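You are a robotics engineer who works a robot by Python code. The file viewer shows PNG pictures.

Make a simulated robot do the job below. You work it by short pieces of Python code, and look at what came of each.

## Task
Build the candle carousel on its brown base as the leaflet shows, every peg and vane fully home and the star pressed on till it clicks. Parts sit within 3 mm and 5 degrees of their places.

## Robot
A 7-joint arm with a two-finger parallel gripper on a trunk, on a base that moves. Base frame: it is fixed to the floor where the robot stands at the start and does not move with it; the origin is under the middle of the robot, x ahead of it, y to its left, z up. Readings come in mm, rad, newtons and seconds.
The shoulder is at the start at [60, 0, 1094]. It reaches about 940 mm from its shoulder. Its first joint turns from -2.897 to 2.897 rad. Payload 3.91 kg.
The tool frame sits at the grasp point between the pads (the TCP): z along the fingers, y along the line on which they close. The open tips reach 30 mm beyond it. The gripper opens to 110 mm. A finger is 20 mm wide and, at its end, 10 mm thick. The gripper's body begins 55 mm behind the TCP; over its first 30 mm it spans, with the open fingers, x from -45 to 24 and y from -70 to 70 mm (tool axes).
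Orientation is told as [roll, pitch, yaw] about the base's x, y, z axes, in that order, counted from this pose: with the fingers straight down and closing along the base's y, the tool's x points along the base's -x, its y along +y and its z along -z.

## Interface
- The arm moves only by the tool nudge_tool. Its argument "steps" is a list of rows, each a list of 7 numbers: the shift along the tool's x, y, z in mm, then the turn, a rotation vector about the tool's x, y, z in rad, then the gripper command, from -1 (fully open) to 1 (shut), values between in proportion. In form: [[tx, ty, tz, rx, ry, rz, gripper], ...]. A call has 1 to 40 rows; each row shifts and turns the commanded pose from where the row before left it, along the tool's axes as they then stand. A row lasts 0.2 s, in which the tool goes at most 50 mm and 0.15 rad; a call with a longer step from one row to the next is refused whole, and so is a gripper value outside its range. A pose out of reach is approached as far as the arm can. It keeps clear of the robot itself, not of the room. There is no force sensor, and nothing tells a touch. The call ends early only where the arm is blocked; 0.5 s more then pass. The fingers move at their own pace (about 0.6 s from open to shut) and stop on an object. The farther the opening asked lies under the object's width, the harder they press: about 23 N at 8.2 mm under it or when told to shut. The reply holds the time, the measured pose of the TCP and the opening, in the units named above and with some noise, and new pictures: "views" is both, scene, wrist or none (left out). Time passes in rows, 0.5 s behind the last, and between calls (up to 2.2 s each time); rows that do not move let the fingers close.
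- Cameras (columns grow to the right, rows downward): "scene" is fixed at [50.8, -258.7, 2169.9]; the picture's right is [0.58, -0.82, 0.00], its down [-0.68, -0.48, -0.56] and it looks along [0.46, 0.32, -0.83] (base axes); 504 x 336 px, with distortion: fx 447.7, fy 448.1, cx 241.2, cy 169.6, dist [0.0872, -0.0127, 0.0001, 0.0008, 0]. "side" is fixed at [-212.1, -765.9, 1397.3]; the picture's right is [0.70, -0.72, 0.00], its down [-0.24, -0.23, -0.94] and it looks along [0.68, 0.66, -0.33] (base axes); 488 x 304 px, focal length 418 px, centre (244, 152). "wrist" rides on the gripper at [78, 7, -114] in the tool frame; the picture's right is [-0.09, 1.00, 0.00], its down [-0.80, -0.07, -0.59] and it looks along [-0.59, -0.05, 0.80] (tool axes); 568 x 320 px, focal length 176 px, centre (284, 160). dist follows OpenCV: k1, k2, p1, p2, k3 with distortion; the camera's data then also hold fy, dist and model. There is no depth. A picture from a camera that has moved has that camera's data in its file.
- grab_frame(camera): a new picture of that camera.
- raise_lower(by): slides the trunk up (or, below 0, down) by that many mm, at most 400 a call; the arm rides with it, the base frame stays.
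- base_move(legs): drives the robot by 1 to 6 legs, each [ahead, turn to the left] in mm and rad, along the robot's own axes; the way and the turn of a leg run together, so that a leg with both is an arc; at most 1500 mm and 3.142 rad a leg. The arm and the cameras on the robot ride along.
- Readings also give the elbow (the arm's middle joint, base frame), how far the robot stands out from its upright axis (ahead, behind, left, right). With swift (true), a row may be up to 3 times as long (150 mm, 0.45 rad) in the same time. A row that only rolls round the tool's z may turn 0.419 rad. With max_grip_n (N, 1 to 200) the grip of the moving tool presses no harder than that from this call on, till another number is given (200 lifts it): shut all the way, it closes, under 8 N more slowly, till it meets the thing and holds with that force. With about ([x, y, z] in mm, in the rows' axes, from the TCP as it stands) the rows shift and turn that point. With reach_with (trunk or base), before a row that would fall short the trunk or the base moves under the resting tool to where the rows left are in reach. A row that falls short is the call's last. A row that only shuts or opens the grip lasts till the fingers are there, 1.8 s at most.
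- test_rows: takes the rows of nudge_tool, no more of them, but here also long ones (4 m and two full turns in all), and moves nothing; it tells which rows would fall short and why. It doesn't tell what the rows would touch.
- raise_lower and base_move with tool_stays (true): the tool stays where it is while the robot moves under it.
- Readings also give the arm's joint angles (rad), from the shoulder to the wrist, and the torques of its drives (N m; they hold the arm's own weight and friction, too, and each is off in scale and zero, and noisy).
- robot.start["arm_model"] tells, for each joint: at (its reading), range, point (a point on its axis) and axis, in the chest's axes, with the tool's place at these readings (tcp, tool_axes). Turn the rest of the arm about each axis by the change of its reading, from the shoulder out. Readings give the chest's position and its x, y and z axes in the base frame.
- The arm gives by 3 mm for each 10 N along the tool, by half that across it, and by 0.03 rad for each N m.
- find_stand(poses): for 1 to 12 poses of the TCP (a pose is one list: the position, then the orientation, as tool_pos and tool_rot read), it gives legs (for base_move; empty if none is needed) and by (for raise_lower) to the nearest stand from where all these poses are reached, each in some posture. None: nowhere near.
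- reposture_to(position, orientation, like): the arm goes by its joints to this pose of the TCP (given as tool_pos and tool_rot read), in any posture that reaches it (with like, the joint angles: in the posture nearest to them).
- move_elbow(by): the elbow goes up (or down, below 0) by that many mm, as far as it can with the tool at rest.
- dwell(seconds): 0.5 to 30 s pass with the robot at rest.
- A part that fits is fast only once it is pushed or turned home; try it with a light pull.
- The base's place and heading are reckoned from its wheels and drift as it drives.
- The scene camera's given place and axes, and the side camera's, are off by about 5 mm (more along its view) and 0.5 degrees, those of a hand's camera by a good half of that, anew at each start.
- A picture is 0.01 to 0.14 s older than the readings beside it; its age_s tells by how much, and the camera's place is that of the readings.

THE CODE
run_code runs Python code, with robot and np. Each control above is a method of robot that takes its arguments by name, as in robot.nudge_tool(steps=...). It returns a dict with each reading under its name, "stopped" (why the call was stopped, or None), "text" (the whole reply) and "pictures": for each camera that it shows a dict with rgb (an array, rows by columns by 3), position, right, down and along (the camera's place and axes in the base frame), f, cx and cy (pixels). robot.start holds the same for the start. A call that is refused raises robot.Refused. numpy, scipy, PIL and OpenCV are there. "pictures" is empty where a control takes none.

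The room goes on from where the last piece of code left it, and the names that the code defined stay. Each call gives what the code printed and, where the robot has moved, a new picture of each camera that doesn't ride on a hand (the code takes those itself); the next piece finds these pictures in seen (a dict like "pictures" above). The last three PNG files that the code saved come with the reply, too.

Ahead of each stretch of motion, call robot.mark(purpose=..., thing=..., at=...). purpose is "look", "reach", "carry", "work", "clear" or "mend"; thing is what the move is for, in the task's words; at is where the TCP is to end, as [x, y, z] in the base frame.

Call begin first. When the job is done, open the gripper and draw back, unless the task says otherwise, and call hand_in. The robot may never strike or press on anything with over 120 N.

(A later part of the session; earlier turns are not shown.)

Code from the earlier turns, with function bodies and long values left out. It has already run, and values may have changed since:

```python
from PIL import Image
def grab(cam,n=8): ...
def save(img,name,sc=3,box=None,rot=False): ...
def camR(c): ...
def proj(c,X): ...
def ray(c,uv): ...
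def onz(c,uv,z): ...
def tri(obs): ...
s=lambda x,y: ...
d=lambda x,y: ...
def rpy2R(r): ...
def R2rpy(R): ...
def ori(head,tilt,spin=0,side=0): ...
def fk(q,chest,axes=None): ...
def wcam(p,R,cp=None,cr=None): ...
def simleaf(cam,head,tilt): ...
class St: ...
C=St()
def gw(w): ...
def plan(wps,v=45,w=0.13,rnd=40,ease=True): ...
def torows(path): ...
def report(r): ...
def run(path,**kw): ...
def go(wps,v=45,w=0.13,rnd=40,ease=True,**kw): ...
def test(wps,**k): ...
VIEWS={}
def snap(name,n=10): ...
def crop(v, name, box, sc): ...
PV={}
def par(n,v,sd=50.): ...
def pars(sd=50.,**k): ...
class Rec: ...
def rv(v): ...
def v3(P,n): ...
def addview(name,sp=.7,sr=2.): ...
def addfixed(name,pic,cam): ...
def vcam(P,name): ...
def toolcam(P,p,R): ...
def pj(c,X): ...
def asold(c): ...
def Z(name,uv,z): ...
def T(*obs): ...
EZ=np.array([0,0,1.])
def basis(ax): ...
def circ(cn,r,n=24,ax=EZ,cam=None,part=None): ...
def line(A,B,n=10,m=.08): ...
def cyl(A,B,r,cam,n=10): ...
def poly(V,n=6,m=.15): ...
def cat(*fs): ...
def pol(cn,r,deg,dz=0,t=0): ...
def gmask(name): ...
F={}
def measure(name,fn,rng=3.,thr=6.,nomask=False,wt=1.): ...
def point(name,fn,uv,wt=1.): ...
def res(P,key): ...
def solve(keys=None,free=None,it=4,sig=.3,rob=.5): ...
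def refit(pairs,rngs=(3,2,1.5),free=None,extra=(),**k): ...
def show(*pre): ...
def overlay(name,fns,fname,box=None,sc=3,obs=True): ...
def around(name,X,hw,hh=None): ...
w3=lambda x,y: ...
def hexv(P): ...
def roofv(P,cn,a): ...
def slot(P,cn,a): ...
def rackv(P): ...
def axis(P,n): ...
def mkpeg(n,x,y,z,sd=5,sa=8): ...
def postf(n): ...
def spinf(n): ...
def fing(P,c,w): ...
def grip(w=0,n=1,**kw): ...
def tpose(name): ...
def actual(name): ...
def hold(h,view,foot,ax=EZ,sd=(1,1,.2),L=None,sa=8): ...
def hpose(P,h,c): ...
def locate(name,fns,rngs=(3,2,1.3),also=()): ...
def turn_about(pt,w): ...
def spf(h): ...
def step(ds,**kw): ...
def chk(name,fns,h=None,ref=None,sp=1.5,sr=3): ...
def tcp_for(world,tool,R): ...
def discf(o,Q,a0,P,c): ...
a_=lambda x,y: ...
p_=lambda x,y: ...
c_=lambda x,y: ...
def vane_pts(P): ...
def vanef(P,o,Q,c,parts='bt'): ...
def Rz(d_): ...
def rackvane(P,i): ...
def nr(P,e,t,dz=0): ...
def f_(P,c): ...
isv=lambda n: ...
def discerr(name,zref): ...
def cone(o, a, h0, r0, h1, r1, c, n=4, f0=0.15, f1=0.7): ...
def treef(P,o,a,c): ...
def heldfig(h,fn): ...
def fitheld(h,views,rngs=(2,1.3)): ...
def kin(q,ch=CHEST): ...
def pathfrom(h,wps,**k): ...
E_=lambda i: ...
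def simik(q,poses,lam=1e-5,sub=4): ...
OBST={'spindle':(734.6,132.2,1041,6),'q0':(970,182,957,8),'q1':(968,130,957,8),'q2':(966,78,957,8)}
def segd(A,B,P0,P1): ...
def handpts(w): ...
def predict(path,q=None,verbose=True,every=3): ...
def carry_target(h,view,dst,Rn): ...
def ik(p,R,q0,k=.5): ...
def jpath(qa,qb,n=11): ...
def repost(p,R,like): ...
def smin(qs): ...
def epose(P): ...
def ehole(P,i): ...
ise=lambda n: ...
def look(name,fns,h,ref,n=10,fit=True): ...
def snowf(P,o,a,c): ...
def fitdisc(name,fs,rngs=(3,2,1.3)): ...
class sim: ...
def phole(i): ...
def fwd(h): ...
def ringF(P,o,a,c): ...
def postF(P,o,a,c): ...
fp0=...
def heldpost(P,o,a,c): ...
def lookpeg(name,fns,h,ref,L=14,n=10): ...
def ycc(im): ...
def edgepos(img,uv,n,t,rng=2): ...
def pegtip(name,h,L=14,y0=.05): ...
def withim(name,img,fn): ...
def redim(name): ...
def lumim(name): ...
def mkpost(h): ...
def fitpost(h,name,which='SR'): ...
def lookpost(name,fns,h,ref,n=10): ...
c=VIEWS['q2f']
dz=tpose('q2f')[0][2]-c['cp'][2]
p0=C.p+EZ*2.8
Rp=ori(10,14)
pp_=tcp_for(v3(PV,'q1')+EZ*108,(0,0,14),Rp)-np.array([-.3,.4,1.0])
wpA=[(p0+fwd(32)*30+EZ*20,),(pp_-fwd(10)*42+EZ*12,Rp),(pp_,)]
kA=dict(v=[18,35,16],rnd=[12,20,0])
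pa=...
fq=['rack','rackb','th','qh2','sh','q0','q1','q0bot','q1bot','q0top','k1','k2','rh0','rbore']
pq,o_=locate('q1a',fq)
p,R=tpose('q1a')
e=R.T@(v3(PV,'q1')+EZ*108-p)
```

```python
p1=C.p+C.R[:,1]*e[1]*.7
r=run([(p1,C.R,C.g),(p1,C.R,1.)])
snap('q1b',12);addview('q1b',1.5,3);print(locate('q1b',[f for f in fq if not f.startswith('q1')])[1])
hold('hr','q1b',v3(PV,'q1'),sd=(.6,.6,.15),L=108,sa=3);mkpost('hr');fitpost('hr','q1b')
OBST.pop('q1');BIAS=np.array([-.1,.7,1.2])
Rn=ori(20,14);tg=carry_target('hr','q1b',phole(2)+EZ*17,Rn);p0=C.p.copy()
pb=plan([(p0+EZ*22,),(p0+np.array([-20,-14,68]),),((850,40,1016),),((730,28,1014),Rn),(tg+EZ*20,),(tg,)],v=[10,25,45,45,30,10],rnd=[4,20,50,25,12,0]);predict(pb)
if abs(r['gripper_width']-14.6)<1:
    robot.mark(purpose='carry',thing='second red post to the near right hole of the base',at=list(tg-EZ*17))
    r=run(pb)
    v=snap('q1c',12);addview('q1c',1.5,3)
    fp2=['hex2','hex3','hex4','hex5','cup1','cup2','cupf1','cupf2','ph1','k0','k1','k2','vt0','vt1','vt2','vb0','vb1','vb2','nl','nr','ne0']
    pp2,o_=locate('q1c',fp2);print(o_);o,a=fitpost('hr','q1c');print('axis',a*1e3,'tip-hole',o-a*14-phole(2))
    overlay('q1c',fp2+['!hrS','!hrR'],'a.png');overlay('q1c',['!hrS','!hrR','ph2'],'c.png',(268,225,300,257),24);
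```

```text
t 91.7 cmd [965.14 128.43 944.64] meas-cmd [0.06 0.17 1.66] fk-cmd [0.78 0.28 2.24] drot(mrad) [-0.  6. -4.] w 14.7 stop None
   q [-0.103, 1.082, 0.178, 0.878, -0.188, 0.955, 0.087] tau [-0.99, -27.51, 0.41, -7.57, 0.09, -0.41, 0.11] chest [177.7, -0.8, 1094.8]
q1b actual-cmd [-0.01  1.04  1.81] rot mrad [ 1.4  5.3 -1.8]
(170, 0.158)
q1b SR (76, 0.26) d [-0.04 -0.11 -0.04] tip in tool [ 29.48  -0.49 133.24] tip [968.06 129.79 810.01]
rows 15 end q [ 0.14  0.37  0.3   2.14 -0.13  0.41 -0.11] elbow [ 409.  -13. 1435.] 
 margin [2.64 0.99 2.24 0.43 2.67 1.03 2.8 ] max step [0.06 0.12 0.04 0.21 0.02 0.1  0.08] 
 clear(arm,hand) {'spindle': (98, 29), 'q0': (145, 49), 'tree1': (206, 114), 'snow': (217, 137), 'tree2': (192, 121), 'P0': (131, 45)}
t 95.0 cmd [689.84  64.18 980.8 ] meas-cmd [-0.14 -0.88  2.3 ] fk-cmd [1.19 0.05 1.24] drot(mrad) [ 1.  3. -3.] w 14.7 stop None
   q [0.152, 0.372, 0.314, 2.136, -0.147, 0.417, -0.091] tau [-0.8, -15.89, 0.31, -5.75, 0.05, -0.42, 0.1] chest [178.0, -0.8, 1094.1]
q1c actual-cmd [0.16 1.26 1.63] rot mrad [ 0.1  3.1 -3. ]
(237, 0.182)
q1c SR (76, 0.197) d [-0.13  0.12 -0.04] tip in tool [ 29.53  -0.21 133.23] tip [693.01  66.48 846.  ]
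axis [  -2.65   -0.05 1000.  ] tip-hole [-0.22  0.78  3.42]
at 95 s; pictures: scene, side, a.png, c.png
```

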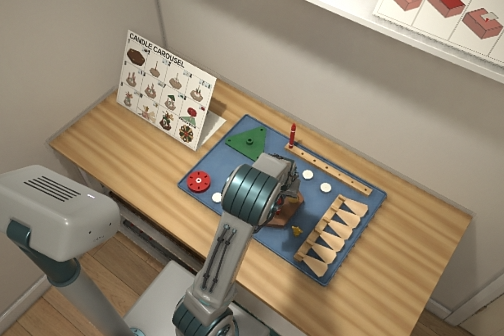

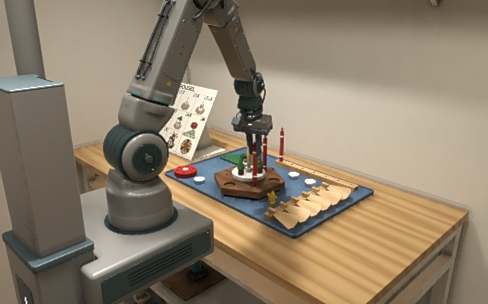

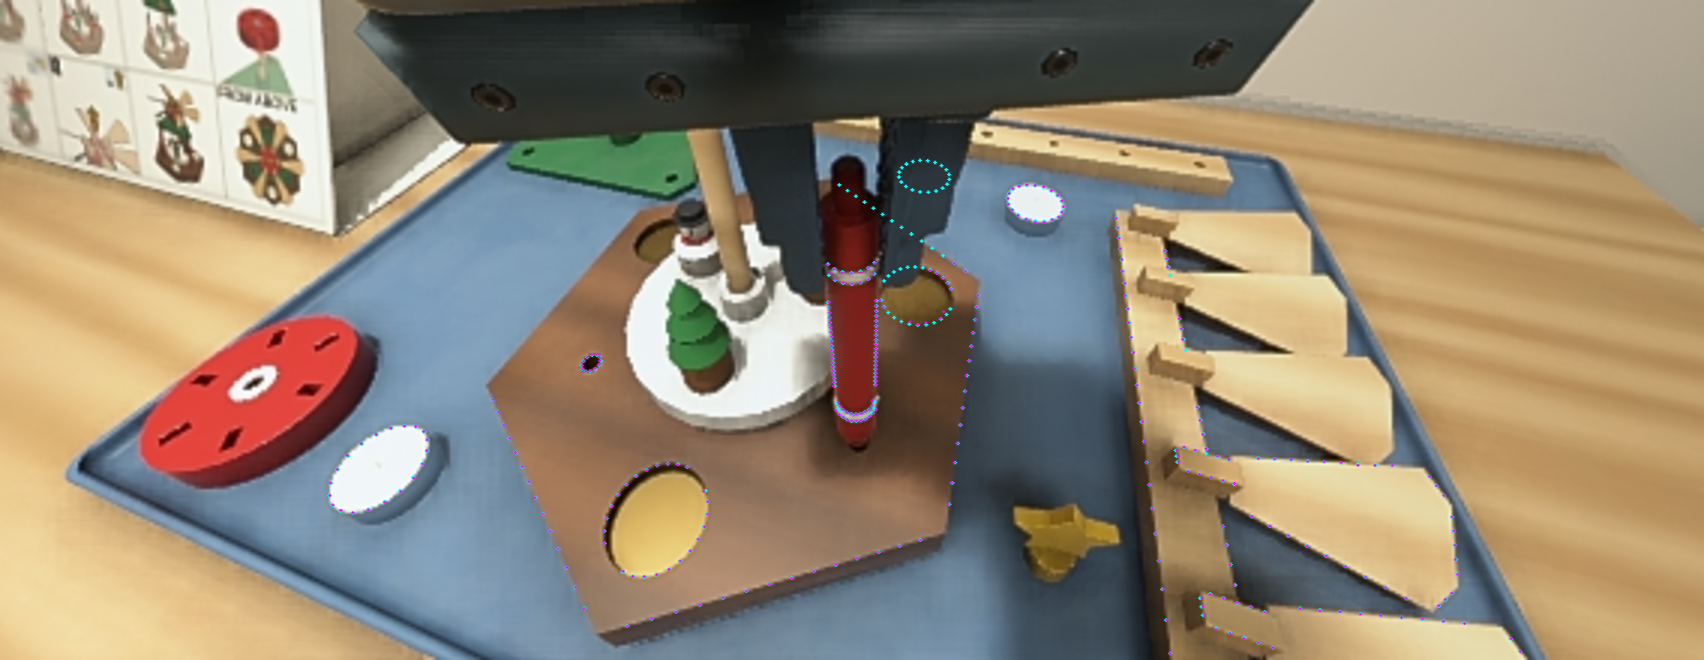

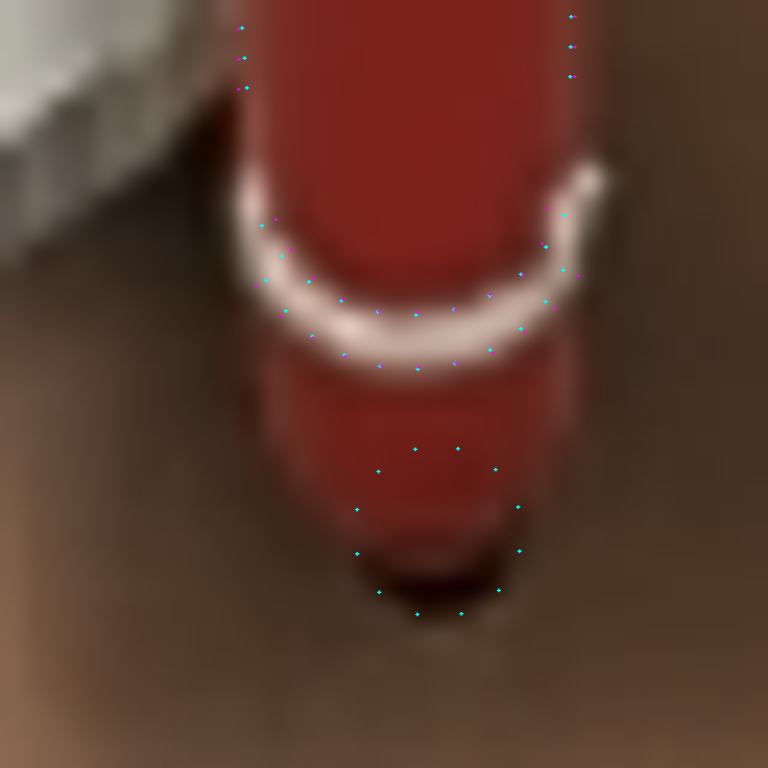

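```python
def defl(name): return tpose(name)[0][2]-VIEWS[name]['cp'][2]
def insert_post(tag,fns,h,ref,e,what):
    r=step([(-.75*e[0],-.75*e[1],-(e[2]-1.3))])
    e=lookpost(tag+'d',fns,h,ref);z0=defl(tag+'d')
    dx,dy=-.8*e[0],-.8*e[1];dz=e[2]+3.5
    r=step([(dx,dy,-.4),(dx,dy,-dz/2),(dx,dy,-dz)])
    e=lookpost(tag+'e',fns,h,ref,8)
    if defl(tag+'e')-z0>1.0: print('CAUGHT');return False
    D=e[2]+14-.5+3
    r=step([(-.5*e[0],-.5*e[1],-3)]) if False else None
    robot.mark(purpose='work',thing='press the %s home'%what,at=list(C.p-EZ*D))
    dx,dy=-.5*e[0],-.5*e[1]
    r=step([(dx,dy,-D*.25),(dx,dy,-D*.55),(dx,dy,-D*.8),(dx,dy,-D)])
    e=lookpost(tag+'f',fns,h,ref,8);return True
insert_post('q1',fp2,'hr',phole(2),o-a*14-phole(2),'second red post')
```

```text
t 95.5 cmd [690.    63.6  978.68] meas-cmd [ 0.5  -0.3   1.72] fk-cmd [ 2.   -0.5   1.27] drot(mrad) [ 1.  3. -3.] w 14.7 stop None
   q [0.152, 0.377, 0.311, 2.136, -0.148, 0.41, -0.091] tau [-0.73, -15.24, 0.13, -5.96, 0.07, -0.45, 0.08] chest [178.0, -0.9, 1094.0]
q1d actual-cmd [0.47 1.27 1.74] rot mrad [-0.3  2.3 -2.9]
q1d SR (76, 0.186) d [-0.09  0.19 -0.05] tip in tool [ 29.47  -0.13 133.25] tip [693.62  65.94 843.99]
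axis [ -3.69  -1.49 999.99] tip-hole [0.4  0.24 1.4 ] foot above 15.4
t 96.5 cmd [689.68  63.41 973.78] meas-cmd [ 1.12 -0.31  0.62] fk-cmd [ 1.11 -0.17  0.32] drot(mrad) [ 0.  3. -3.] w 14.7 stop None
   q [0.145, 0.387, 0.304, 2.143, -0.155, 0.394, -0.086] tau [-0.2, -15.39, 0.31, -5.98, 0.13, -0.34, 0.09] chest [178.0, -0.9, 1094.1]
q1e actual-cmd [0.24 1.37 0.82] rot mrad [-0.8  2.5 -2.7]
q1e SR (76, 0.158) d [-0.06  0.22 -0.04] tip in tool [ 29.43  -0.1  133.25] tip [693.07  65.82 838.17]
axis [ -3.52  -0.93 999.99] tip-hole [-0.15  0.12 -4.41] foot above 9.59
t 97.4 cmd [689.76  63.35 961.69] meas-cmd [0.34 0.45 2.71] fk-cmd [ 0.29 -0.11  3.18] drot(mrad) [ 0.  2. -3.] w 14.7 stop None
   q [0.134, 0.408, 0.291, 2.147, -0.166, 0.37, -0.077] tau [-0.61, -12.02, -0.34, -4.47, 0.04, -0.22, 0.05] chest [176.9, -0.5, 1094.7]
q1f actual-cmd [0.26 1.3  3.78] rot mrad [-0.6  2.  -3.3]
q1f SR (76, 0.216) d [-0.26  0.26 -0.04] tip in tool [ 29.65  -0.03 133.2 ] tip [693.    65.7  829.04]
axis [  -2.22   -0.17 1000.  ] tip-hole [ -0.22   0.   -13.54] foot above 0.46
at 97 s; pictures: scene, side
```

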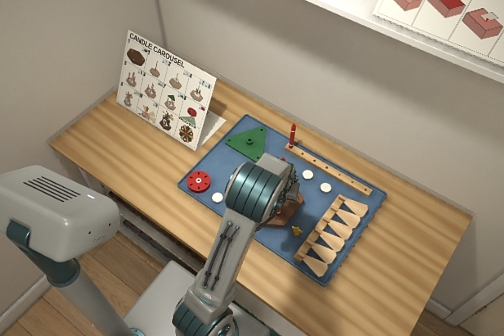

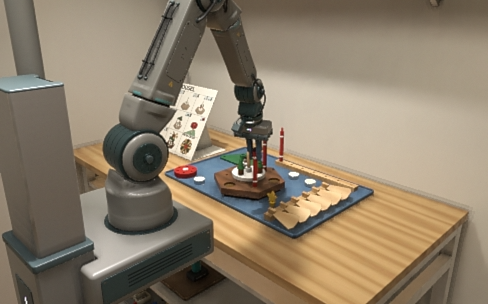

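```python
OBST['P2']=(693.2,65.7,977,8)
p0=C.p+EZ*2.5
Rp=ori(10,16);pp_=tcp_for(v3(PV,'q0')+EZ*108,(0,0,14),Rp)-np.array([-.3,.8,1.0]);print(pp_)
wpA=[(p0+np.array([4,1,52]),),((800,68,1022),),(pp_-fwd(10)*45+EZ*22,Rp),(pp_,)];kA=dict(v=[22,45,45,16],rnd=[14,50,22,0])
with sim(p0,C.R): pa=plan(wpA,**kA)
qs=predict(pa)
robot.mark(purpose='clear',thing='second red post',at=list(wpA[0][0]))
r=run([(p0,C.R,1.),(p0,C.R,gw(32)),(p0,C.R,gw(32))])
robot.mark(purpose='reach',thing='third red post',at=list(pp_))
r=run(plan(wpA,**kA))
F['qh1']=lambda P,c:circ(np.array([P['q1x'],P['q1y'],P['gz']]),4.5,12)
fq=['rack','rackb','qh1','qh2','sh','q0','q0bot','rh0','rbore','rboss','rout']
snap('q0a',12);addview('q0a',1.5,3);pq,o_=locate('q0a',fq);print(o_)
p,R=tpose('q0a');e=R.T@(v3(PV,'q0')+EZ*108-p);print('post in tool',e)
overlay('q0a',fq,'a.png');
```

```text
[966.33 180.5  944.58]
rows 13 end q [-0.18  1.1   0.18  0.85 -0.22  0.93  0.17] elbow [ 586.   70. 1233.] 
 margin [2.68 0.96 2.22 0.42 2.64 1.08 2.81] max step [0.08 0.11 0.04 0.18 0.02 0.07 0.09] 
 clear(arm,hand) {'spindle': (84, 20), 'q0': (131, 42), 'tree1': (198, 107), 'snow': (203, 126), 'tree2': (187, 116), 'P0': (124, 43), 'P2': (140, 51)}
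t 98.3 cmd [689.76  63.35 964.19] meas-cmd [0.34 0.45 0.01] fk-cmd [-0.01 -0.19  0.37] drot(mrad) [ 1.  3. -3.] w 31.9 stop None
   q [0.134, 0.407, 0.291, 2.149, -0.166, 0.37, -0.077] tau [-0.28, -16.06, 0.42, -5.78, 0.09, -0.41, 0.04] chest [177.4, -0.5, 1094.5]
t 101.4 cmd [966.33 180.5  944.58] meas-cmd [ 0.17 -0.6   0.62] fk-cmd [-0.16  0.27  1.39] drot(mrad) [3. 7. 4.] w 31.9 stop None
   q [-0.182, 1.103, 0.169, 0.841, -0.204, 0.937, 0.159] tau [-0.26, -28.45, 0.31, -8.23, 0.01, -0.47, 0.07] chest [177.4, -0.4, 1094.6]
q0a actual-cmd [-0.42  0.67  1.31] rot mrad [1.9 8.3 3.3]
(174, 0.186)
post in tool [-0.16  0.04 14.34]
at 101 s; pictures: scene, side, a.png
```

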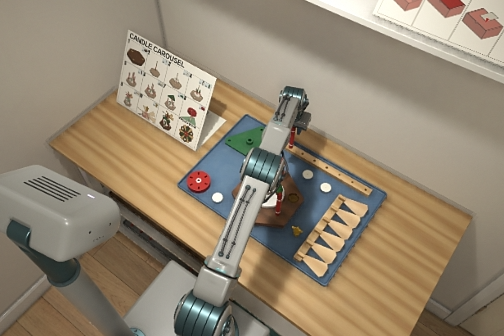

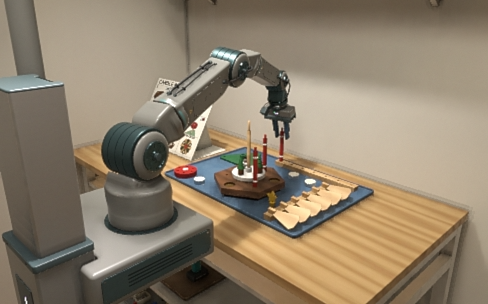

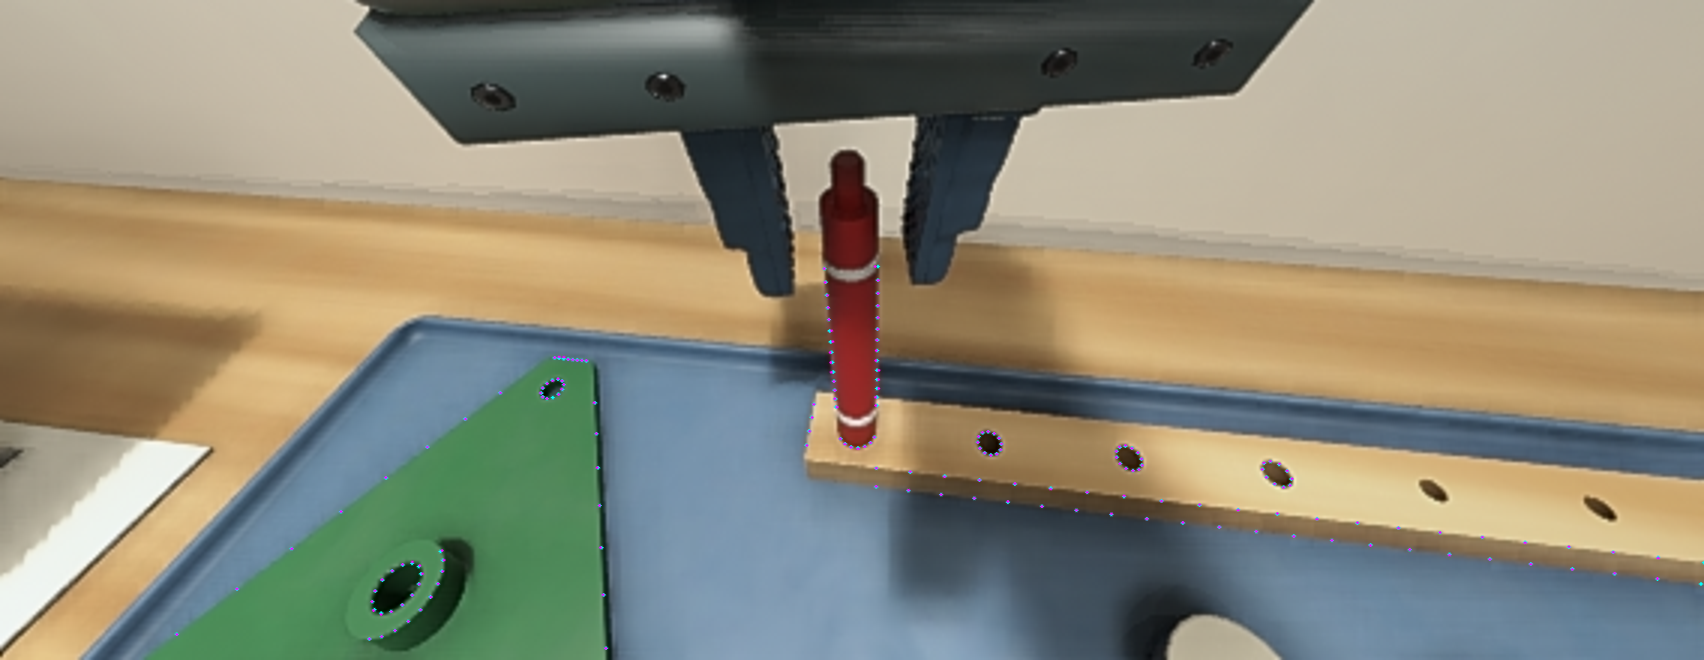

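```python
r=grip(0)
snap('q0b',12);addview('q0b',1.5,3);print(locate('q0b',[f for f in fq if not f.startswith('q0')])[1])
hold('hu','q0b',v3(PV,'q0'),sd=(.6,.6,.15),L=108,sa=3);mkpost('hu');fitpost('hu','q0b')
OBST.pop('q0');BIAS=np.array([-.1,.9,1.4])
Rn=ori(-18,15.7);tg=carry_target('hu','q0b',phole(1)+EZ*17,Rn);p0=C.p.copy()
pb=plan([(p0+EZ*22,),(p0+np.array([-22,10,68]),),((840,228,1016),),((730,232,1014),Rn),(tg+EZ*20,),(tg,)],v=[10,25,45,45,30,10],rnd=[4,20,50,25,12,0]);predict(pb)
if abs(r['gripper_width']-14.6)<1:
    robot.mark(purpose='carry',thing='third red post to the near left hole of the base',at=list(tg-EZ*17))
    r=run(pb)
    v=snap('q0c',12);addview('q0c',1.5,3)
    fp1=['hex0','hex1','hex2','hex3','cup0','cup1','cupf0','cupf1','k0','uout','uring','uslots','rh0','rh1','rbore','rout']
    pp1,o_=locate('q0c',fp1);print(o_);o,a=fitpost('hu','q0c');print('axis',a*1e3,'tip-hole',o-a*14-phole(1))
    overlay('q0c',fp1+['!huS','!huR'],'a.png');overlay('q0c',['!huS','!huR','ph1'],'c.png',(268,225,300,257),24);
```

```text
t 101.9 cmd [966.33 180.5  944.58] meas-cmd [ 0.27 -0.6   0.62] fk-cmd [ 0.74 -0.53  1.39] drot(mrad) [3. 5. 4.] w 14.7 stop None
   q [-0.182, 1.103, 0.169, 0.841, -0.204, 0.937, 0.159] tau [-0.3, -27.99, 0.38, -8.04, 0.09, -0.4, 0.03] chest [178.3, -1.2, 1094.6]
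q0b actual-cmd [-0.37  0.71  1.39] rot mrad [1.5 7.8 3.3]
(139, 0.177)
q0b SR (76, 0.279) d [-0.1  -0.06 -0.04] tip in tool [ 32.79  -0.41 131.92] tip [969.74 181.87 810.09]
rows 16 end q [-0.59  0.46 -0.11  1.97 -0.29  0.54  1.04] elbow [ 409.  109. 1418.] 
 margin [2.28 0.96 2.4  0.59 2.57 1.04 1.96] max step [0.08 0.11 0.06 0.21 0.02 0.09 0.16] 
 clear(arm,hand) {'spindle': (87, 26), 'tree1': (201, 111), 'snow': (206, 131), 'tree2': (190, 127), 'P0': (128, 47), 'P2': (164, 86)}
t 105.5 cmd [693.96 201.46 980.06] meas-cmd [-0.66 -0.96  1.44] fk-cmd [ 1.79 -1.55  1.8 ] drot(mrad) [ 2. -1.  2.] w 14.7 stop None
   q [-0.569, 0.459, -0.093, 1.97, -0.298, 0.541, 1.045] tau [-0.31, -18.06, -1.44, -6.4, -0.09, -0.31, 0.02] chest [178.3, -1.1, 1094.7]
q0c actual-cmd [-0.01  0.49  1.39] rot mrad [ 1.1 -0.3  3.5]
(168, 0.131)
q0c SR (76, 0.197) d [-0.3   0.08 -0.05] tip in tool [ 32.98  -0.19 131.88] tip [697.68 200.71 845.56]
axis [  -1.04    1.06 1000.  ] tip-hole [ 0.02 -0.07  2.98]
at 106 s; pictures: scene, side, a.png, c.png
```

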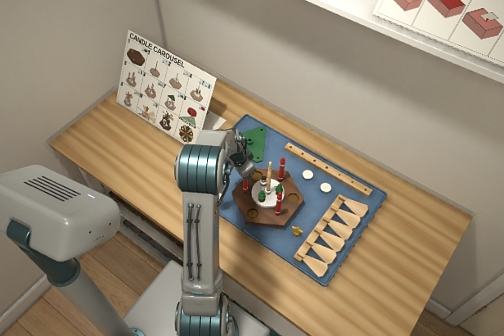

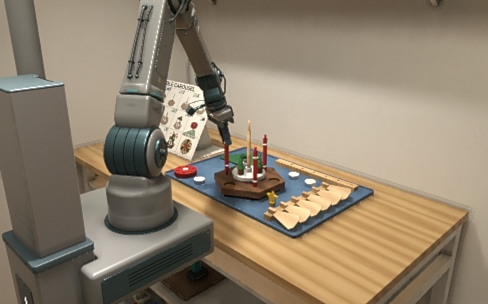

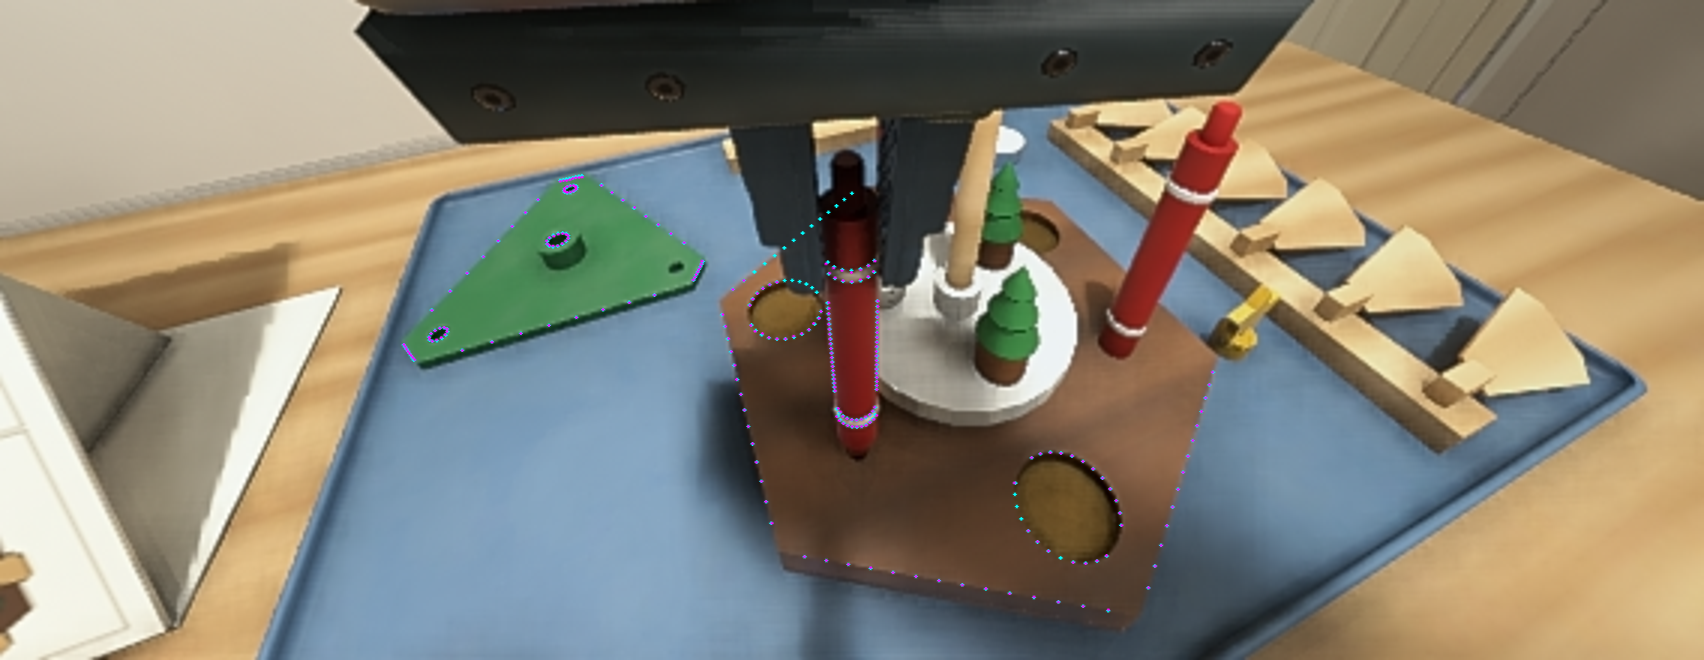

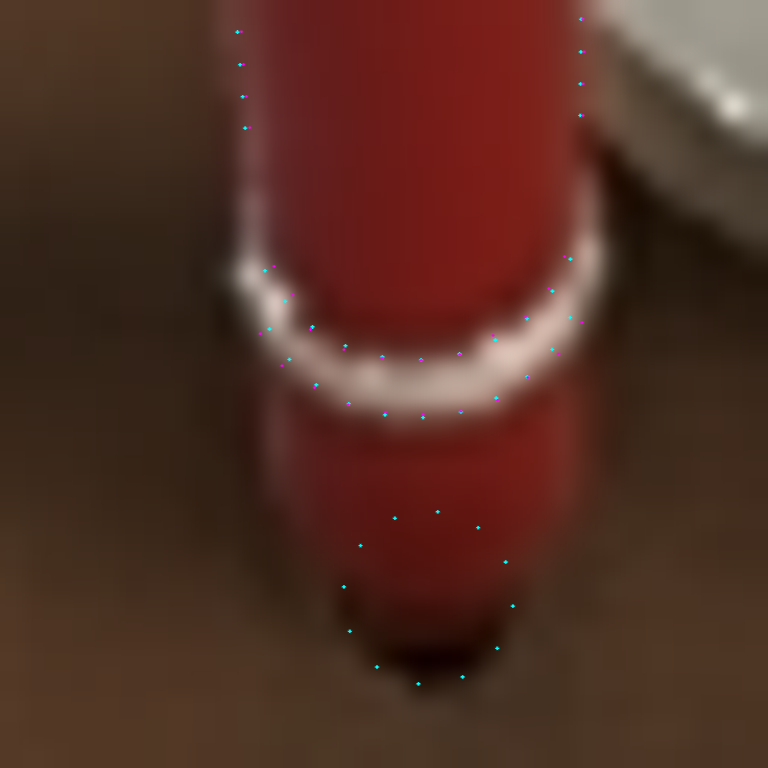

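```python
insert_post('q0',fp1,'hu',phole(1),o-a*14-phole(1),'third red post')
```

```text
t 106.1 cmd [693.94 201.51 978.38] meas-cmd [-0.74 -0.61  1.32] fk-cmd [ 1.79 -0.5   1.69] drot(mrad) [ 2. -1.  4.] w 14.7 stop None
   q [-0.571, 0.463, -0.093, 1.97, -0.3, 0.536, 1.047] tau [-0.38, -17.4, -1.3, -6.79, -0.06, -0.33, 0.04] chest [178.2, -1.2, 1094.7]
q0d actual-cmd [0.06 0.53 1.45] rot mrad [2.6 0.8 4.2]
q0d SR (76, 0.213) d [-0.26  0.04 -0.05] tip in tool [ 32.94  -0.23 131.89] tip [697.61 200.96 843.94]
axis [  -0.07    0.06 1000.  ] tip-hole [-0.05  0.18  1.35] foot above 15.35
t 107.2 cmd [693.98 201.37 973.53] meas-cmd [ 0.02 -0.07  1.67] fk-cmd [ 0.83 -1.11  2.21] drot(mrad) [ 4. -1.  2.] w 14.7 stop None
   q [-0.571, 0.469, -0.094, 1.976, -0.302, 0.525, 1.051] tau [-0.64, -17.13, -1.4, -6.54, -0.15, -0.27, 0.07] chest [178.2, -1.2, 1094.7]
q0e actual-cmd [0.01 0.1  2.34] rot mrad [3.  0.9 3.6]
q0e SR (76, 0.178) d [-0.2  -0.04 -0.05] tip in tool [ 32.89  -0.34 131.91] tip [697.6  200.32 839.98]
axis [  -0.11    0.9  1000.  ] tip-hole [-0.05 -0.46 -2.61] foot above 11.39
t 108.4 cmd [694.   201.6  959.64] meas-cmd [ 1.5  -1.1   5.36] fk-cmd [-0.29  0.96  4.41] drot(mrad) [ 2. -2.  4.] w 14.7 stop None
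   q [-0.578, 0.494, -0.101, 1.977, -0.307, 0.501, 1.061] tau [0.26, -12.59, -0.93, -3.97, 0.14, -0.4, 0.05] chest [176.2, -0.0, 1094.6]
q0f actual-cmd [0.09 0.57 5.45] rot mrad [2.2 0.3 4.1]
q0f SR (76, 0.191) d [-0.21 -0.22 -0.05] tip in tool [ 32.93  -0.57 131.9 ] tip [697.68 200.71 829.19]
axis [  0.56   4.92 999.99] tip-hole [  0.02  -0.07 -13.39] foot above 0.61
at 108 s; pictures: scene, side
```

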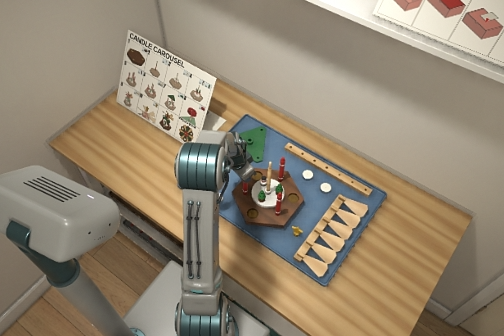

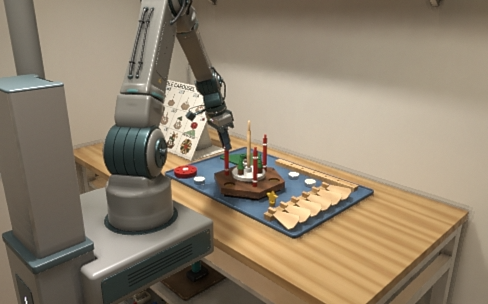

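```python
par('cupd',6,2)
for i in range(3): F['cupb%d'%i]=(lambda i:lambda P,c:circ(pol(v3(P,'b'),P['bcd'],P['ba']+60+120*i,-P['cupd']),P['bcup'],10,cam=c,part=(135,225)))(i)
kk=[('Y','cupb1'),('X','cupb0'),('t1c','cupb1'),('P','cupb1'),('t2c','cupb1'),('wc','cupb1')]
print(refit(kk,(3,2,1.2),free=lambda n:n=='cupd'));show('cupd','k','mz')
overlay('Y',['cupb1'],'a.png',(330,255,450,320),10)
OBST['P1']=(697.7,200.8,977,8)
def cup(i): return pol(v3(PV,'b'),PV['bcd'],PV['ba']+60+120*i)
def kpos(i): return np.array([PV['k%dx'%i],PV['k%dy'%i],PV['kz']])
def ktcp(top,hd,tl=22): return tcp_for(np.array(top)-fwd(hd)*6-EZ*7.5,(10,0,30),ori(hd,tl))
q=C.last['joint angles'];pose=(C.p+EZ*4,C.R)
def leg(wp,**k):
    global q,pose
    with sim(*pose): pa=plan(wp,**k)
    qs=predict(pa,q);print('  smin',round(smin(qs),3));q=qs[-1];pose=(pa[-1][0],pa[-1][1])
top=lambda i:cup(i)+EZ*(15-PV['cupd'])
k0=ktcp(kpos(0),-8);leg([(pose[0]-fwd(-18)*36+EZ*3,),(k0+EZ*55-fwd(-8)*10,ori(-8,22),56),(k0,)],v=[20,45,16],rnd=[15,25,0])
c1=ktcp(top(1),-2);leg([(k0+EZ*55-fwd(0)*8,),(c1+EZ*26+np.array([-8,20,0]),ori(-2,22)),(c1+EZ*12,),(c1,)],v=[25,45,20,8],rnd=[20,15,5,0])
k2=ktcp(kpos(2),55);leg([(c1+EZ*35-fwd(0)*22,),((640,-5,940),ori(15,22)),((820,-45,930),ori(50,22)),(k2+EZ*40,ori(55,22)),(k2,)],v=[20,45,45,40,16],rnd=[15,50,40,20,0])
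c2=ktcp(top(2),113);leg([(k2+EZ*55,),(c2+EZ*26-fwd(113)*22,ori(113,22)),(c2+EZ*12,),(c2,)],v=[25,45,20,8],rnd=[20,15,5,0])
k1=ktcp(kpos(1),25);leg([(c2+EZ*35-fwd(113)*25,),((880,30,915),ori(45,22)),(k1+EZ*35,ori(25,22)),(k1,)],v=[20,45,40,16],rnd=[15,30,15,0])
c0=ktcp(top(0),-116);leg([(k1+EZ*105+np.array([12,10,0]),),((905,190,955),ori(-50,22)),((840,250,930),ori(-110,22)),(c0+EZ*26-fwd(-116)*15,ori(-116,22)),(c0+EZ*12,),(c0,)],v=[30,45,45,40,20,8],rnd=[30,40,30,12,5,0])
```

```text
(60, 0.223)
cupd=7.22(0.05)
kR=18.70(0.02) kz=822.73(0.18) k0x=637.62(0.29) k0y=276.71(0.30) k1x=901.02(0.16) k1y=67.81(0.15) k2x=889.50(0.15) k2y=-11.61(0.14)
mz=807.20(0.18)
rows 9 end q [-1.05  0.76 -0.37  2.09 -0.53  0.11  1.46] elbow [ 392.  242. 1346.] 
 margin [1.81 1.3  2.19 0.44 2.33 1.51 1.54] max step [0.15 0.08 0.09 0.05 0.09 0.1  0.12] 
 clear(arm,hand) {'spindle': (120, 34), 'tree1': (171, 79), 'snow': (203, 109), 'tree2': (224, 118), 'P0': (210, 119), 'P2': (186, 76), 'P1': (116, 44)}
  smin 0.148
rows 9 end q [-0.83  0.62 -0.49  2.35 -0.71 -0.15  1.22] elbow [ 417.  172. 1384.] 
 margin [1.82 1.33 2.08 0.22 2.14 1.81 1.55] max step [0.07 0.07 0.04 0.09 0.06 0.09 0.06] 
 clear(arm,hand) {'spindle': (114, 69), 'tree1': (127, 30), 'snow': (184, 89), 'tree2': (171, 83), 'P0': (203, 145), 'P2': (111, 28), 'P1': (111, 28)}
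  smin 0.1
rows 16 end q [ 0.01  1.02 -0.21  1.38 -2.32 -0.73  1.46] elbow [ 580.  -10. 1262.] 
 margin [2.01 1.04 2.07 0.12 0.51 1.23 1.48] max step [0.33 0.1  0.19 0.16 0.53 0.12 0.31] 
 clear(arm,hand) {'spindle': (119, 74), 'tree1': (135, 38), 'snow': (192, 97), 'tree2': (160, 89), 'P0': (156, 86), 'P2': (118, 28), 'P1': (118, 32)}
  smin 0.028
rows 14 end q [-0.    0.88 -0.06  1.56 -2.65 -0.94  0.78] elbow [ 554.   -2. 1307.] 
 margin [2.83 1.06 2.33 1.01 0.2  1.   1.5 ] max step [0.02 0.04 0.02 0.03 0.04 0.04 0.1 ] 
 clear(arm,hand) {'spindle': (107, 69), 'tree1': (170, 79), 'snow': (184, 91), 'tree2': (127, 30), 'P0': (113, 34), 'P2': (105, 22), 'P1': (200, 144)}
  smin 0.148
rows 18 end q [-0.27  0.99 -0.34  1.48 -2.2  -0.49  2.04] elbow [ 566.   79. 1272.] 
 margin [2.57 1.07 2.19 1.02 0.2  0.98 0.94] max step [0.05 0.03 0.04 0.03 0.04 0.05 0.13] 
 clear(arm,hand) {'spindle': (46, 71), 'tree1': (127, 86), 'snow': (131, 72), 'tree2': (81, 39), 'P0': (52, 15), 'P2': (72, 27), 'P1': (143, 139)}
  smin 0.135
rows 27 end q [-0.98  1.39 -1.19  1.19 -2.26 -1.43  5.11] elbow [ 477.  293. 1150.] 
 margin [ 1.88  0.67  1.36  0.75  0.47  0.41 -2.16] max step [0.08 0.05 0.07 0.19 0.03 0.08 0.18] 
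 clear(arm,hand) {'spindle': (50, 16), 'tree1': (135, 78), 'snow': (140, 44), 'tree2': (91, 52), 'P0': (58, 14), 'P2': (81, 61), 'P1': (79, 21)}
  smin 0.083
at 108 s; pictures: a.png
```

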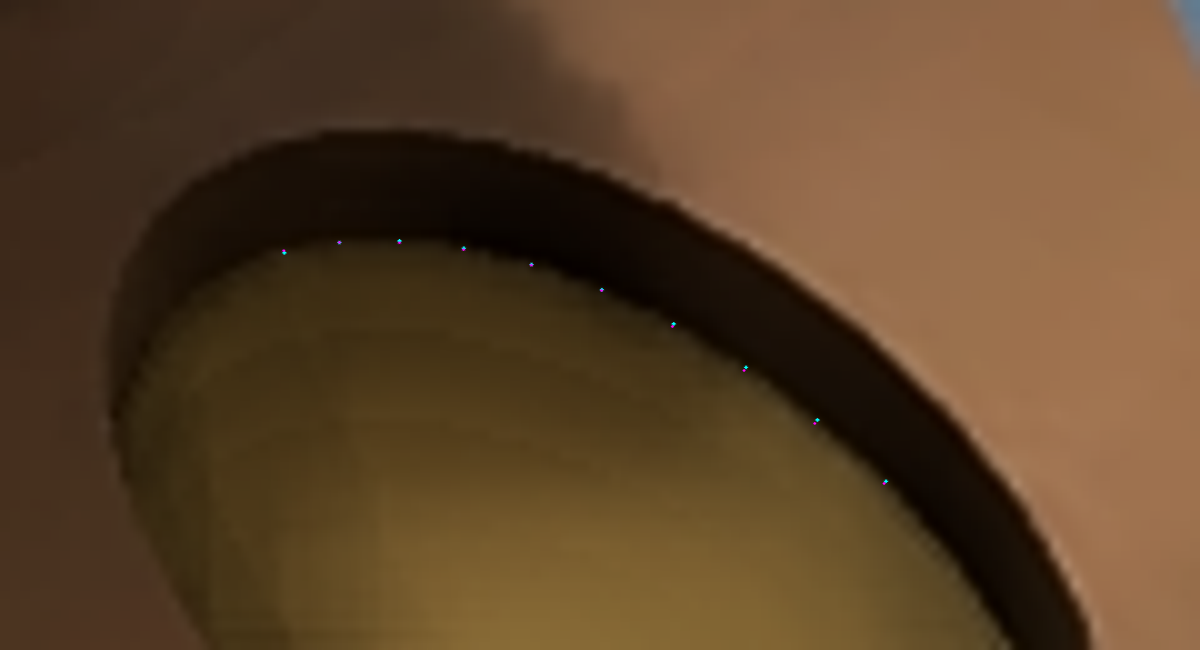

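```python
def ktcp(top,hd,tl): return tcp_for(np.array(top)-fwd(hd)*4-EZ*7.2,(10,0,30),ori(hd,tl))
top=lambda i:cup(i)+EZ*(15.5-PV['cupd'])
def legs(tl0,h0,h1,tm,hm,tl=20,verbose=False):
    global q,pose
    q=C.last['joint angles'];pose=(C.p+EZ*4,C.R);L=[]
    k0=ktcp(kpos(0),h0,tl0);L.append(([(pose[0]-fwd(-18)*36+EZ*3,),(k0+EZ*55-fwd(h0)*10,ori(h0,tl0),56),(k0,)],dict(v=[20,45,16],rnd=[15,25,0])))
    c1=ktcp(top(1),h1,tl0);L.append(([(k0+EZ*55-fwd(0)*8,),(c1+EZ*26+np.array([-8,20,0]),ori(h1,tl0)),(c1+EZ*12,),(c1,)],dict(v=[25,45,20,8],rnd=[20,15,5,0])))
    k2=ktcp(kpos(2),55,tl);L.append(([(c1+EZ*40-fwd(0)*12,),((645,-10,940),ori(hm,tm)),((820,-45,930),ori(45,(tm+tl)/2)),(k2+EZ*40,ori(55,tl)),(k2,)],dict(v=[20,45,45,40,16],rnd=[15,50,40,20,0])))
    c2=ktcp(top(2),113,tl);L.append(([(k2+EZ*55,),(c2+EZ*26-fwd(113)*22,ori(113,tl)),(c2+EZ*12,),(c2,)],dict(v=[25,45,20,8],rnd=[20,15,5,0])))
    k1=ktcp(kpos(1),30,tl);L.append(([(c2+EZ*35-fwd(113)*25,),((880,30,915),ori(50,tl)),(k1+EZ*35,ori(30,tl)),(k1,)],dict(v=[20,45,40,16],rnd=[15,30,15,0])))
    c0=ktcp(top(0),-116,tl);L.append(([(k1+EZ*115+np.array([16,5,0]),),((915,190,960),ori(-50,tl)),((840,255,930),ori(-110,tl)),(c0+EZ*26-fwd(-116)*15,ori(-116,tl)),(c0+EZ*12,),(c0,)],dict(v=[30,45,45,40,20,8],rnd=[30,40,30,12,5,0])))
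    out=[]
    for wp,k in L:
        with sim(*pose): pa=plan(wp,**k)
        qs=predict(pa,q) if verbose else simik(q,[(a,b) for a,b,_ in pa]);q=qs[-1];pose=(pa[-1][0],pa[-1][1]);out.append((round(smin(qs),2),q[4].round(1),q[5].round(2)))
    return out
for tl0 in(14,17):
  for h0,h1 in((-8,-2),(15,0),(-8,-10)):
    for tm,hm in((5,0),(5,15),(14,0)):
        print(tl0,h0,h1,tm,hm,[tuple(map(float,x)) for x in legs(tl0,h0,h1,tm,hm)])
```

```text
14 -8 -2 5 0 [(0.18, -0.4, 0.25), (0.13, -0.5, 0.11), (0.12, -0.5, 0.67), (0.15, -0.6, 0.96), (0.16, -0.4, 0.46), (0.09, 0.0, 1.16)]
14 -8 -2 5 15 [(0.18, -0.4, 0.25), (0.13, -0.5, 0.11), (0.12, -0.5, 0.67), (0.15, -0.6, 0.97), (0.16, -0.5, 0.46), (0.09, -0.0, 1.16)]
14 -8 -2 14 0 [(0.18, -0.4, 0.25), (0.13, -0.5, 0.11), (0.11, -0.6, 0.69), (0.15, -0.7, 1.0), (0.15, -0.6, 0.48), (0.09, -0.1, 1.16)]
14 15 0 5 0 [(0.15, -0.5, 0.17), (0.13, -0.5, 0.1), (0.13, -0.5, 0.66), (0.15, -0.6, 0.96), (0.16, -0.4, 0.45), (0.09, 0.0, 1.16)]
14 15 0 5 15 [(0.15, -0.5, 0.17), (0.13, -0.5, 0.1), (0.12, -0.5, 0.66), (0.15, -0.6, 0.96), (0.16, -0.4, 0.46), (0.09, 0.0, 1.16)]
14 15 0 14 0 [(0.15, -0.5, 0.17), (0.13, -0.5, 0.1), (0.11, -0.6, 0.68), (0.15, -0.7, 0.99), (0.16, -0.5, 0.47), (0.09, -0.1, 1.16)]
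14 -8 -10 5 0 [(0.18, -0.4, 0.25), (0.14, -0.4, 0.14), (0.13, -0.5, 0.66), (0.15, -0.6, 0.96), (0.16, -0.4, 0.45), (0.09, 0.0, 1.16)]
14 -8 -10 5 15 [(0.18, -0.4, 0.25), (0.14, -0.4, 0.14), (0.13, -0.5, 0.66), (0.15, -0.6, 0.96), (0.16, -0.4, 0.46), (0.09, 0.0, 1.16)]
14 -8 -10 14 0 [(0.18, -0.4, 0.25), (0.14, -0.4, 0.14), (0.11, -0.6, 0.69), (0.15, -0.7, 0.99), (0.15, -0.6, 0.48), (0.09, -0.1, 1.16)]
17 -8 -2 5 0 [(0.17, -0.4, 0.2), (0.11, -0.6, 0.03), (0.1, -0.5, 0.68), (0.15, -0.7, 0.98), (0.16, -0.5, 0.47), (0.09, -0.0, 1.16)]
17 -8 -2 5 15 [(0.17, -0.4, 0.2), (0.11, -0.6, 0.03), (0.1, -0.6, 0.68), (0.15, -0.7, 0.99), (0.16, -0.5, 0.47), (0.09, -0.1, 1.16)]
17 -8 -2 14 0 [(0.17, -0.4, 0.2), (0.11, -0.6, 0.03), (0.09, -0.7, 0.7), (0.15, -0.8, 1.02), (0.15, -0.6, 0.49), (0.09, -0.2, 1.16)]
17 15 0 5 0 [(0.13, -0.5, 0.08), (0.12, -0.5, 0.02), (0.11, -0.5, 0.67), (0.15, -0.7, 0.97), (0.16, -0.5, 0.46), (0.09, -0.0, 1.16)]
17 15 0 5 15 [(0.13, -0.5, 0.08), (0.12, -0.5, 0.02), (0.1, -0.5, 0.68), (0.15, -0.7, 0.98), (0.16, -0.5, 0.47), (0.09, -0.0, 1.16)]
17 15 0 14 0 [(0.13, -0.5, 0.08), (0.12, -0.5, 0.02), (0.1, -0.6, 0.7), (0.15, -0.7, 1.01), (0.15, -0.6, 0.48), (0.09, -0.1, 1.16)]
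17 -8 -10 5 0 [(0.17, -0.4, 0.2), (0.13, -0.5, 0.06), (0.11, -0.5, 0.67), (0.15, -0.7, 0.97), (0.16, -0.5, 0.46), (0.09, -0.0, 1.16)]
17 -8 -10 5 15 [(0.17, -0.4, 0.2), (0.13, -0.5, 0.06), (0.11, -0.5, 0.67), (0.15, -0.7, 0.98), (0.16, -0.5, 0.47), (0.09, -0.0, 1.16)]
17 -8 -10 14 0 [(0.17, -0.4, 0.2), (0.13, -0.5, 0.06), (0.1, -0.6, 0.7), (0.15, -0.7, 1.01), (0.15, -0.6, 0.49), (0.09, -0.1, 1.16)]
at 108 s; pictures: none, as the robot has not moved
```

```python
legs(16,-8,-4,8,5,20,True)
BIAS=np.array([-.1,.7,1.4])
p0=C.p+EZ*4
k0=ktcp(kpos(0),-8,16)-BIAS
robot.mark(purpose='clear',thing='third red post',at=list(p0-fwd(-18)*36))
r=run([(p0,C.R,1.),(p0,C.R,gw(32)),(p0,C.R,gw(32))])
robot.mark(purpose='reach',thing='first candle',at=list(k0))
r=go([(p0-fwd(-18)*36+EZ*3,),(k0+EZ*55-fwd(-8)*10,ori(-8,16),54),(k0,)],v=[20,45,16],rnd=[15,25,0])
snap('k0a',10);addview('k0a',1.5,3)
fk0=['k0','uout','uring','uslots','hex1','hex2','cup1']
print(locate('k0a',fk0)[1])
p,R=tpose('k0a');e=R.T@(kpos(0)-p);print('candle top in tool',e)
overlay('k0a',fk0,'a.png');
```

```text
rows 9 end q [-0.84  0.73 -0.18  2.04 -0.43  0.22  1.27] elbow [ 429.  206. 1353.] 
 margin [2.02 1.33 2.38 0.49 2.43 1.51 1.73] max step [0.07 0.07 0.01 0.04 0.04 0.07 0.05] 
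 clear(arm,hand) {'spindle': (120, 34), 'tree1': (158, 70), 'snow': (187, 97), 'tree2': (212, 118), 'P0': (210, 119), 'P2': (186, 76), 'P1': (97, 37)}
rows 9 end q [-0.52  0.57 -0.17  2.27 -0.54  0.06  1.  ] elbow [ 446.  114. 1394.] 
 margin [2.02 1.36 2.39 0.29 2.32 1.7  1.74] max step [0.1  0.07 0.02 0.08 0.04 0.07 0.08] 
 clear(arm,hand) {'spindle': (90, 57), 'tree1': (116, 20), 'snow': (170, 76), 'tree2': (157, 71), 'P0': (182, 133), 'P2': (97, 18), 'P1': (95, 13)}
rows 17 end q [ 0.54  1.16  0.73  1.36 -0.55  0.68 -0.77] elbow [ 558. -162. 1222.] 
 margin [2.26 0.9  1.8  0.25 2.31 1.29 2.01] max step [0.28 0.11 0.17 0.12 0.05 0.1  0.22] 
 clear(arm,hand) {'spindle': (94, 59), 'tree1': (124, 28), 'snow': (177, 83), 'tree2': (160, 76), 'P0': (152, 83), 'P2': (104, 20), 'P1': (102, 16)}
rows 14 end q [ 0.63  1.15  0.99  1.58 -0.68  0.98 -1.51] elbow [ 543. -185. 1229.] 
 margin [2.2  0.91 1.55 0.99 2.18 0.97 1.47] max step [0.02 0.04 0.04 0.03 0.02 0.05 0.11] 
 clear(arm,hand) {'spindle': (104, 63), 'tree1': (164, 74), 'snow': (179, 86), 'tree2': (123, 26), 'P0': (108, 28), 'P2': (102, 16), 'P1': (194, 139)}
rows 17 end q [ 0.25  1.04  0.48  1.43 -0.51  0.47 -0.15] elbow [ 576.  -67. 1257.] 
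 margin [2.2  0.91 1.55 1.   2.19 0.95 1.46] max step [0.08 0.03 0.09 0.03 0.02 0.06 0.16] 
 clear(arm,hand) {'spindle': (75, 68), 'tree1': (139, 81), 'snow': (138, 77), 'tree2': (90, 35), 'P0': (57, 20), 'P2': (87, 21), 'P1': (165, 144)}
rows 28 end q [-0.56  1.03 -0.21  1.24 -0.05  1.16  2.48] elbow [ 534.  176. 1258.] 
 margin [2.3  0.91 2.   0.77 2.36 0.57 0.52] max step [0.08 0.07 0.07 0.19 0.04 0.11 0.16] 
 clear(arm,hand) {'spindle': (78, 33), 'tree1': (148, 73), 'snow': (137, 42), 'tree2': (101, 54), 'P0': (64, 20), 'P2': (95, 76), 'P1': (89, 15)}
t 109.3 cmd [694.   201.6  963.64] meas-cmd [ 1.6  -1.1   1.16] fk-cmd [-0.36  0.24  2.28] drot(mrad) [ 4. -1.  4.] w 32.0 stop None
   q [-0.578, 0.492, -0.101, 1.979, -0.307, 0.499, 1.059] tau [-0.16, -18.1, -1.06, -6.24, -0.02, -0.3, 0.02] chest [176.4, -0.7, 1096.0]
t 111.4 cmd [635.09 276.38 845.73] meas-cmd [1.21 0.42 1.07] fk-cmd [0.01 0.43 2.64] drot(mrad) [ 1.  5. -3.] w 53.8 stop None
   q [-0.841, 0.733, -0.18, 2.032, -0.405, 0.222, 1.248] tau [-0.38, -20.22, -2.27, -4.32, 0.08, -0.28, 0.08] chest [176.5, -0.5, 1096.1]
k0a actual-cmd [0.73 1.83 1.47] rot mrad [ 0.5  4.8 -3.8]
(129, 0.264)
candle top in tool [ 4.71 -1.22 24.09]
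at 111 s; pictures: scene, side, a.png
```

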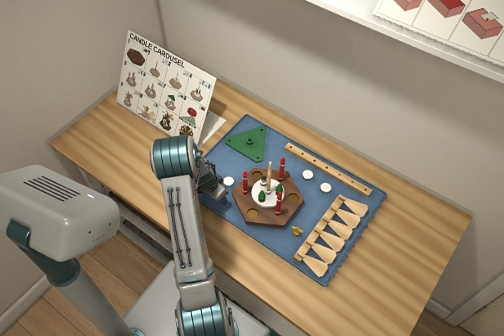

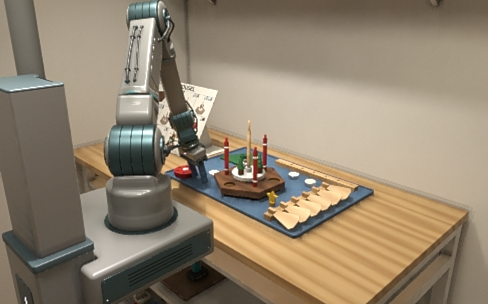

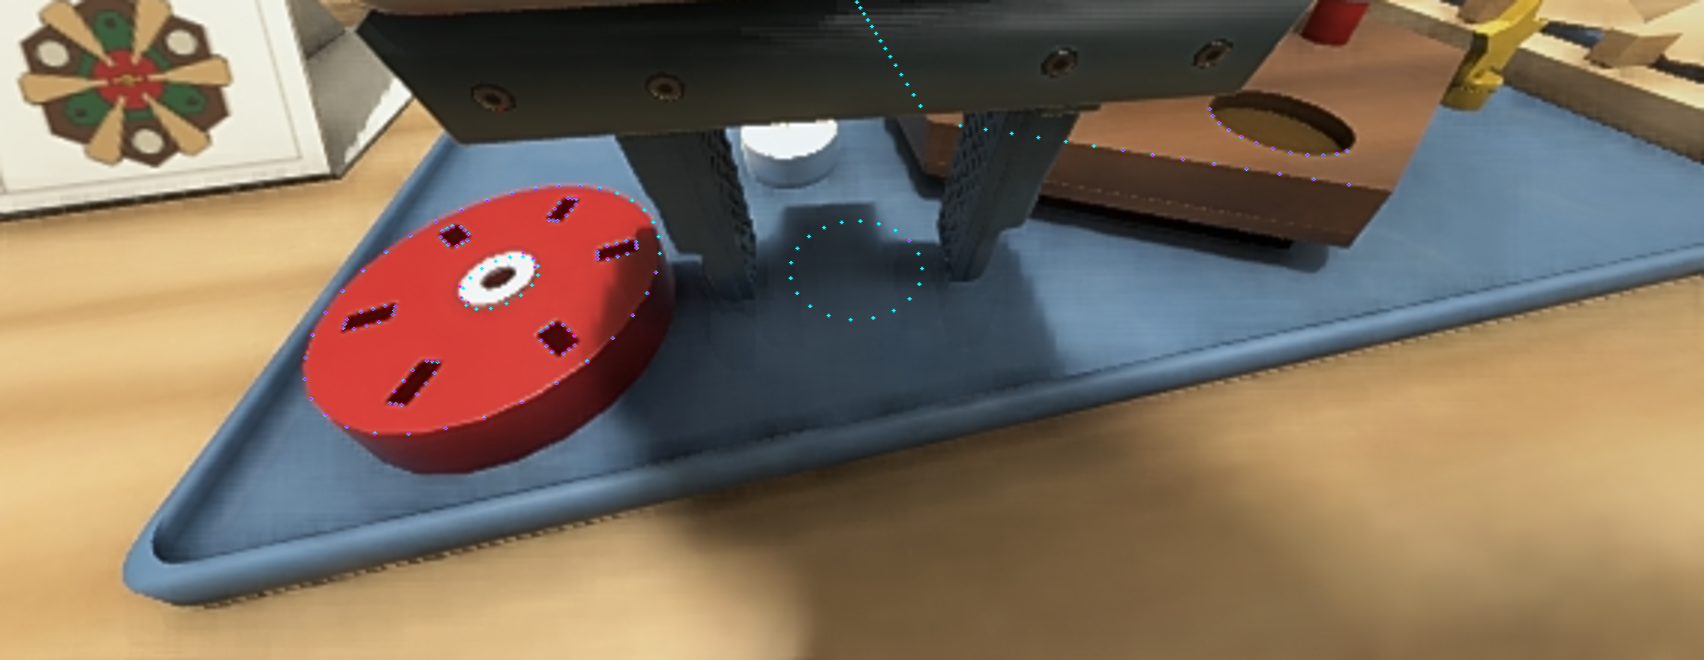

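```python
import inspect
S5=grab('scene',12);D5=grab('side',12)
def st(a,b,box,sc,name):
    A=Image.fromarray(a).crop(box);B=Image.fromarray(b).crop(box)
    A=A.resize((A.width*sc,A.height*sc),Image.BICUBIC);B=B.resize(A.size,Image.BICUBIC)
    im=Image.new('RGB',(A.width*2,A.height));im.paste(A,(0,0));im.paste(B,(A.width,0));im.save(name)
st(VIEWS['S0']['rgb'],S5['rgb'],(150,110,350,270),4,'a.png')
st(VIEWS['D0']['rgb'],D5['rgb'],(150,100,380,240),4,'b.png')
crop(VIEWS['k0a'],'c.png',(0,0,568,320),3)
```

```text
at 111 s; pictures: a.png, b.png, c.png
```

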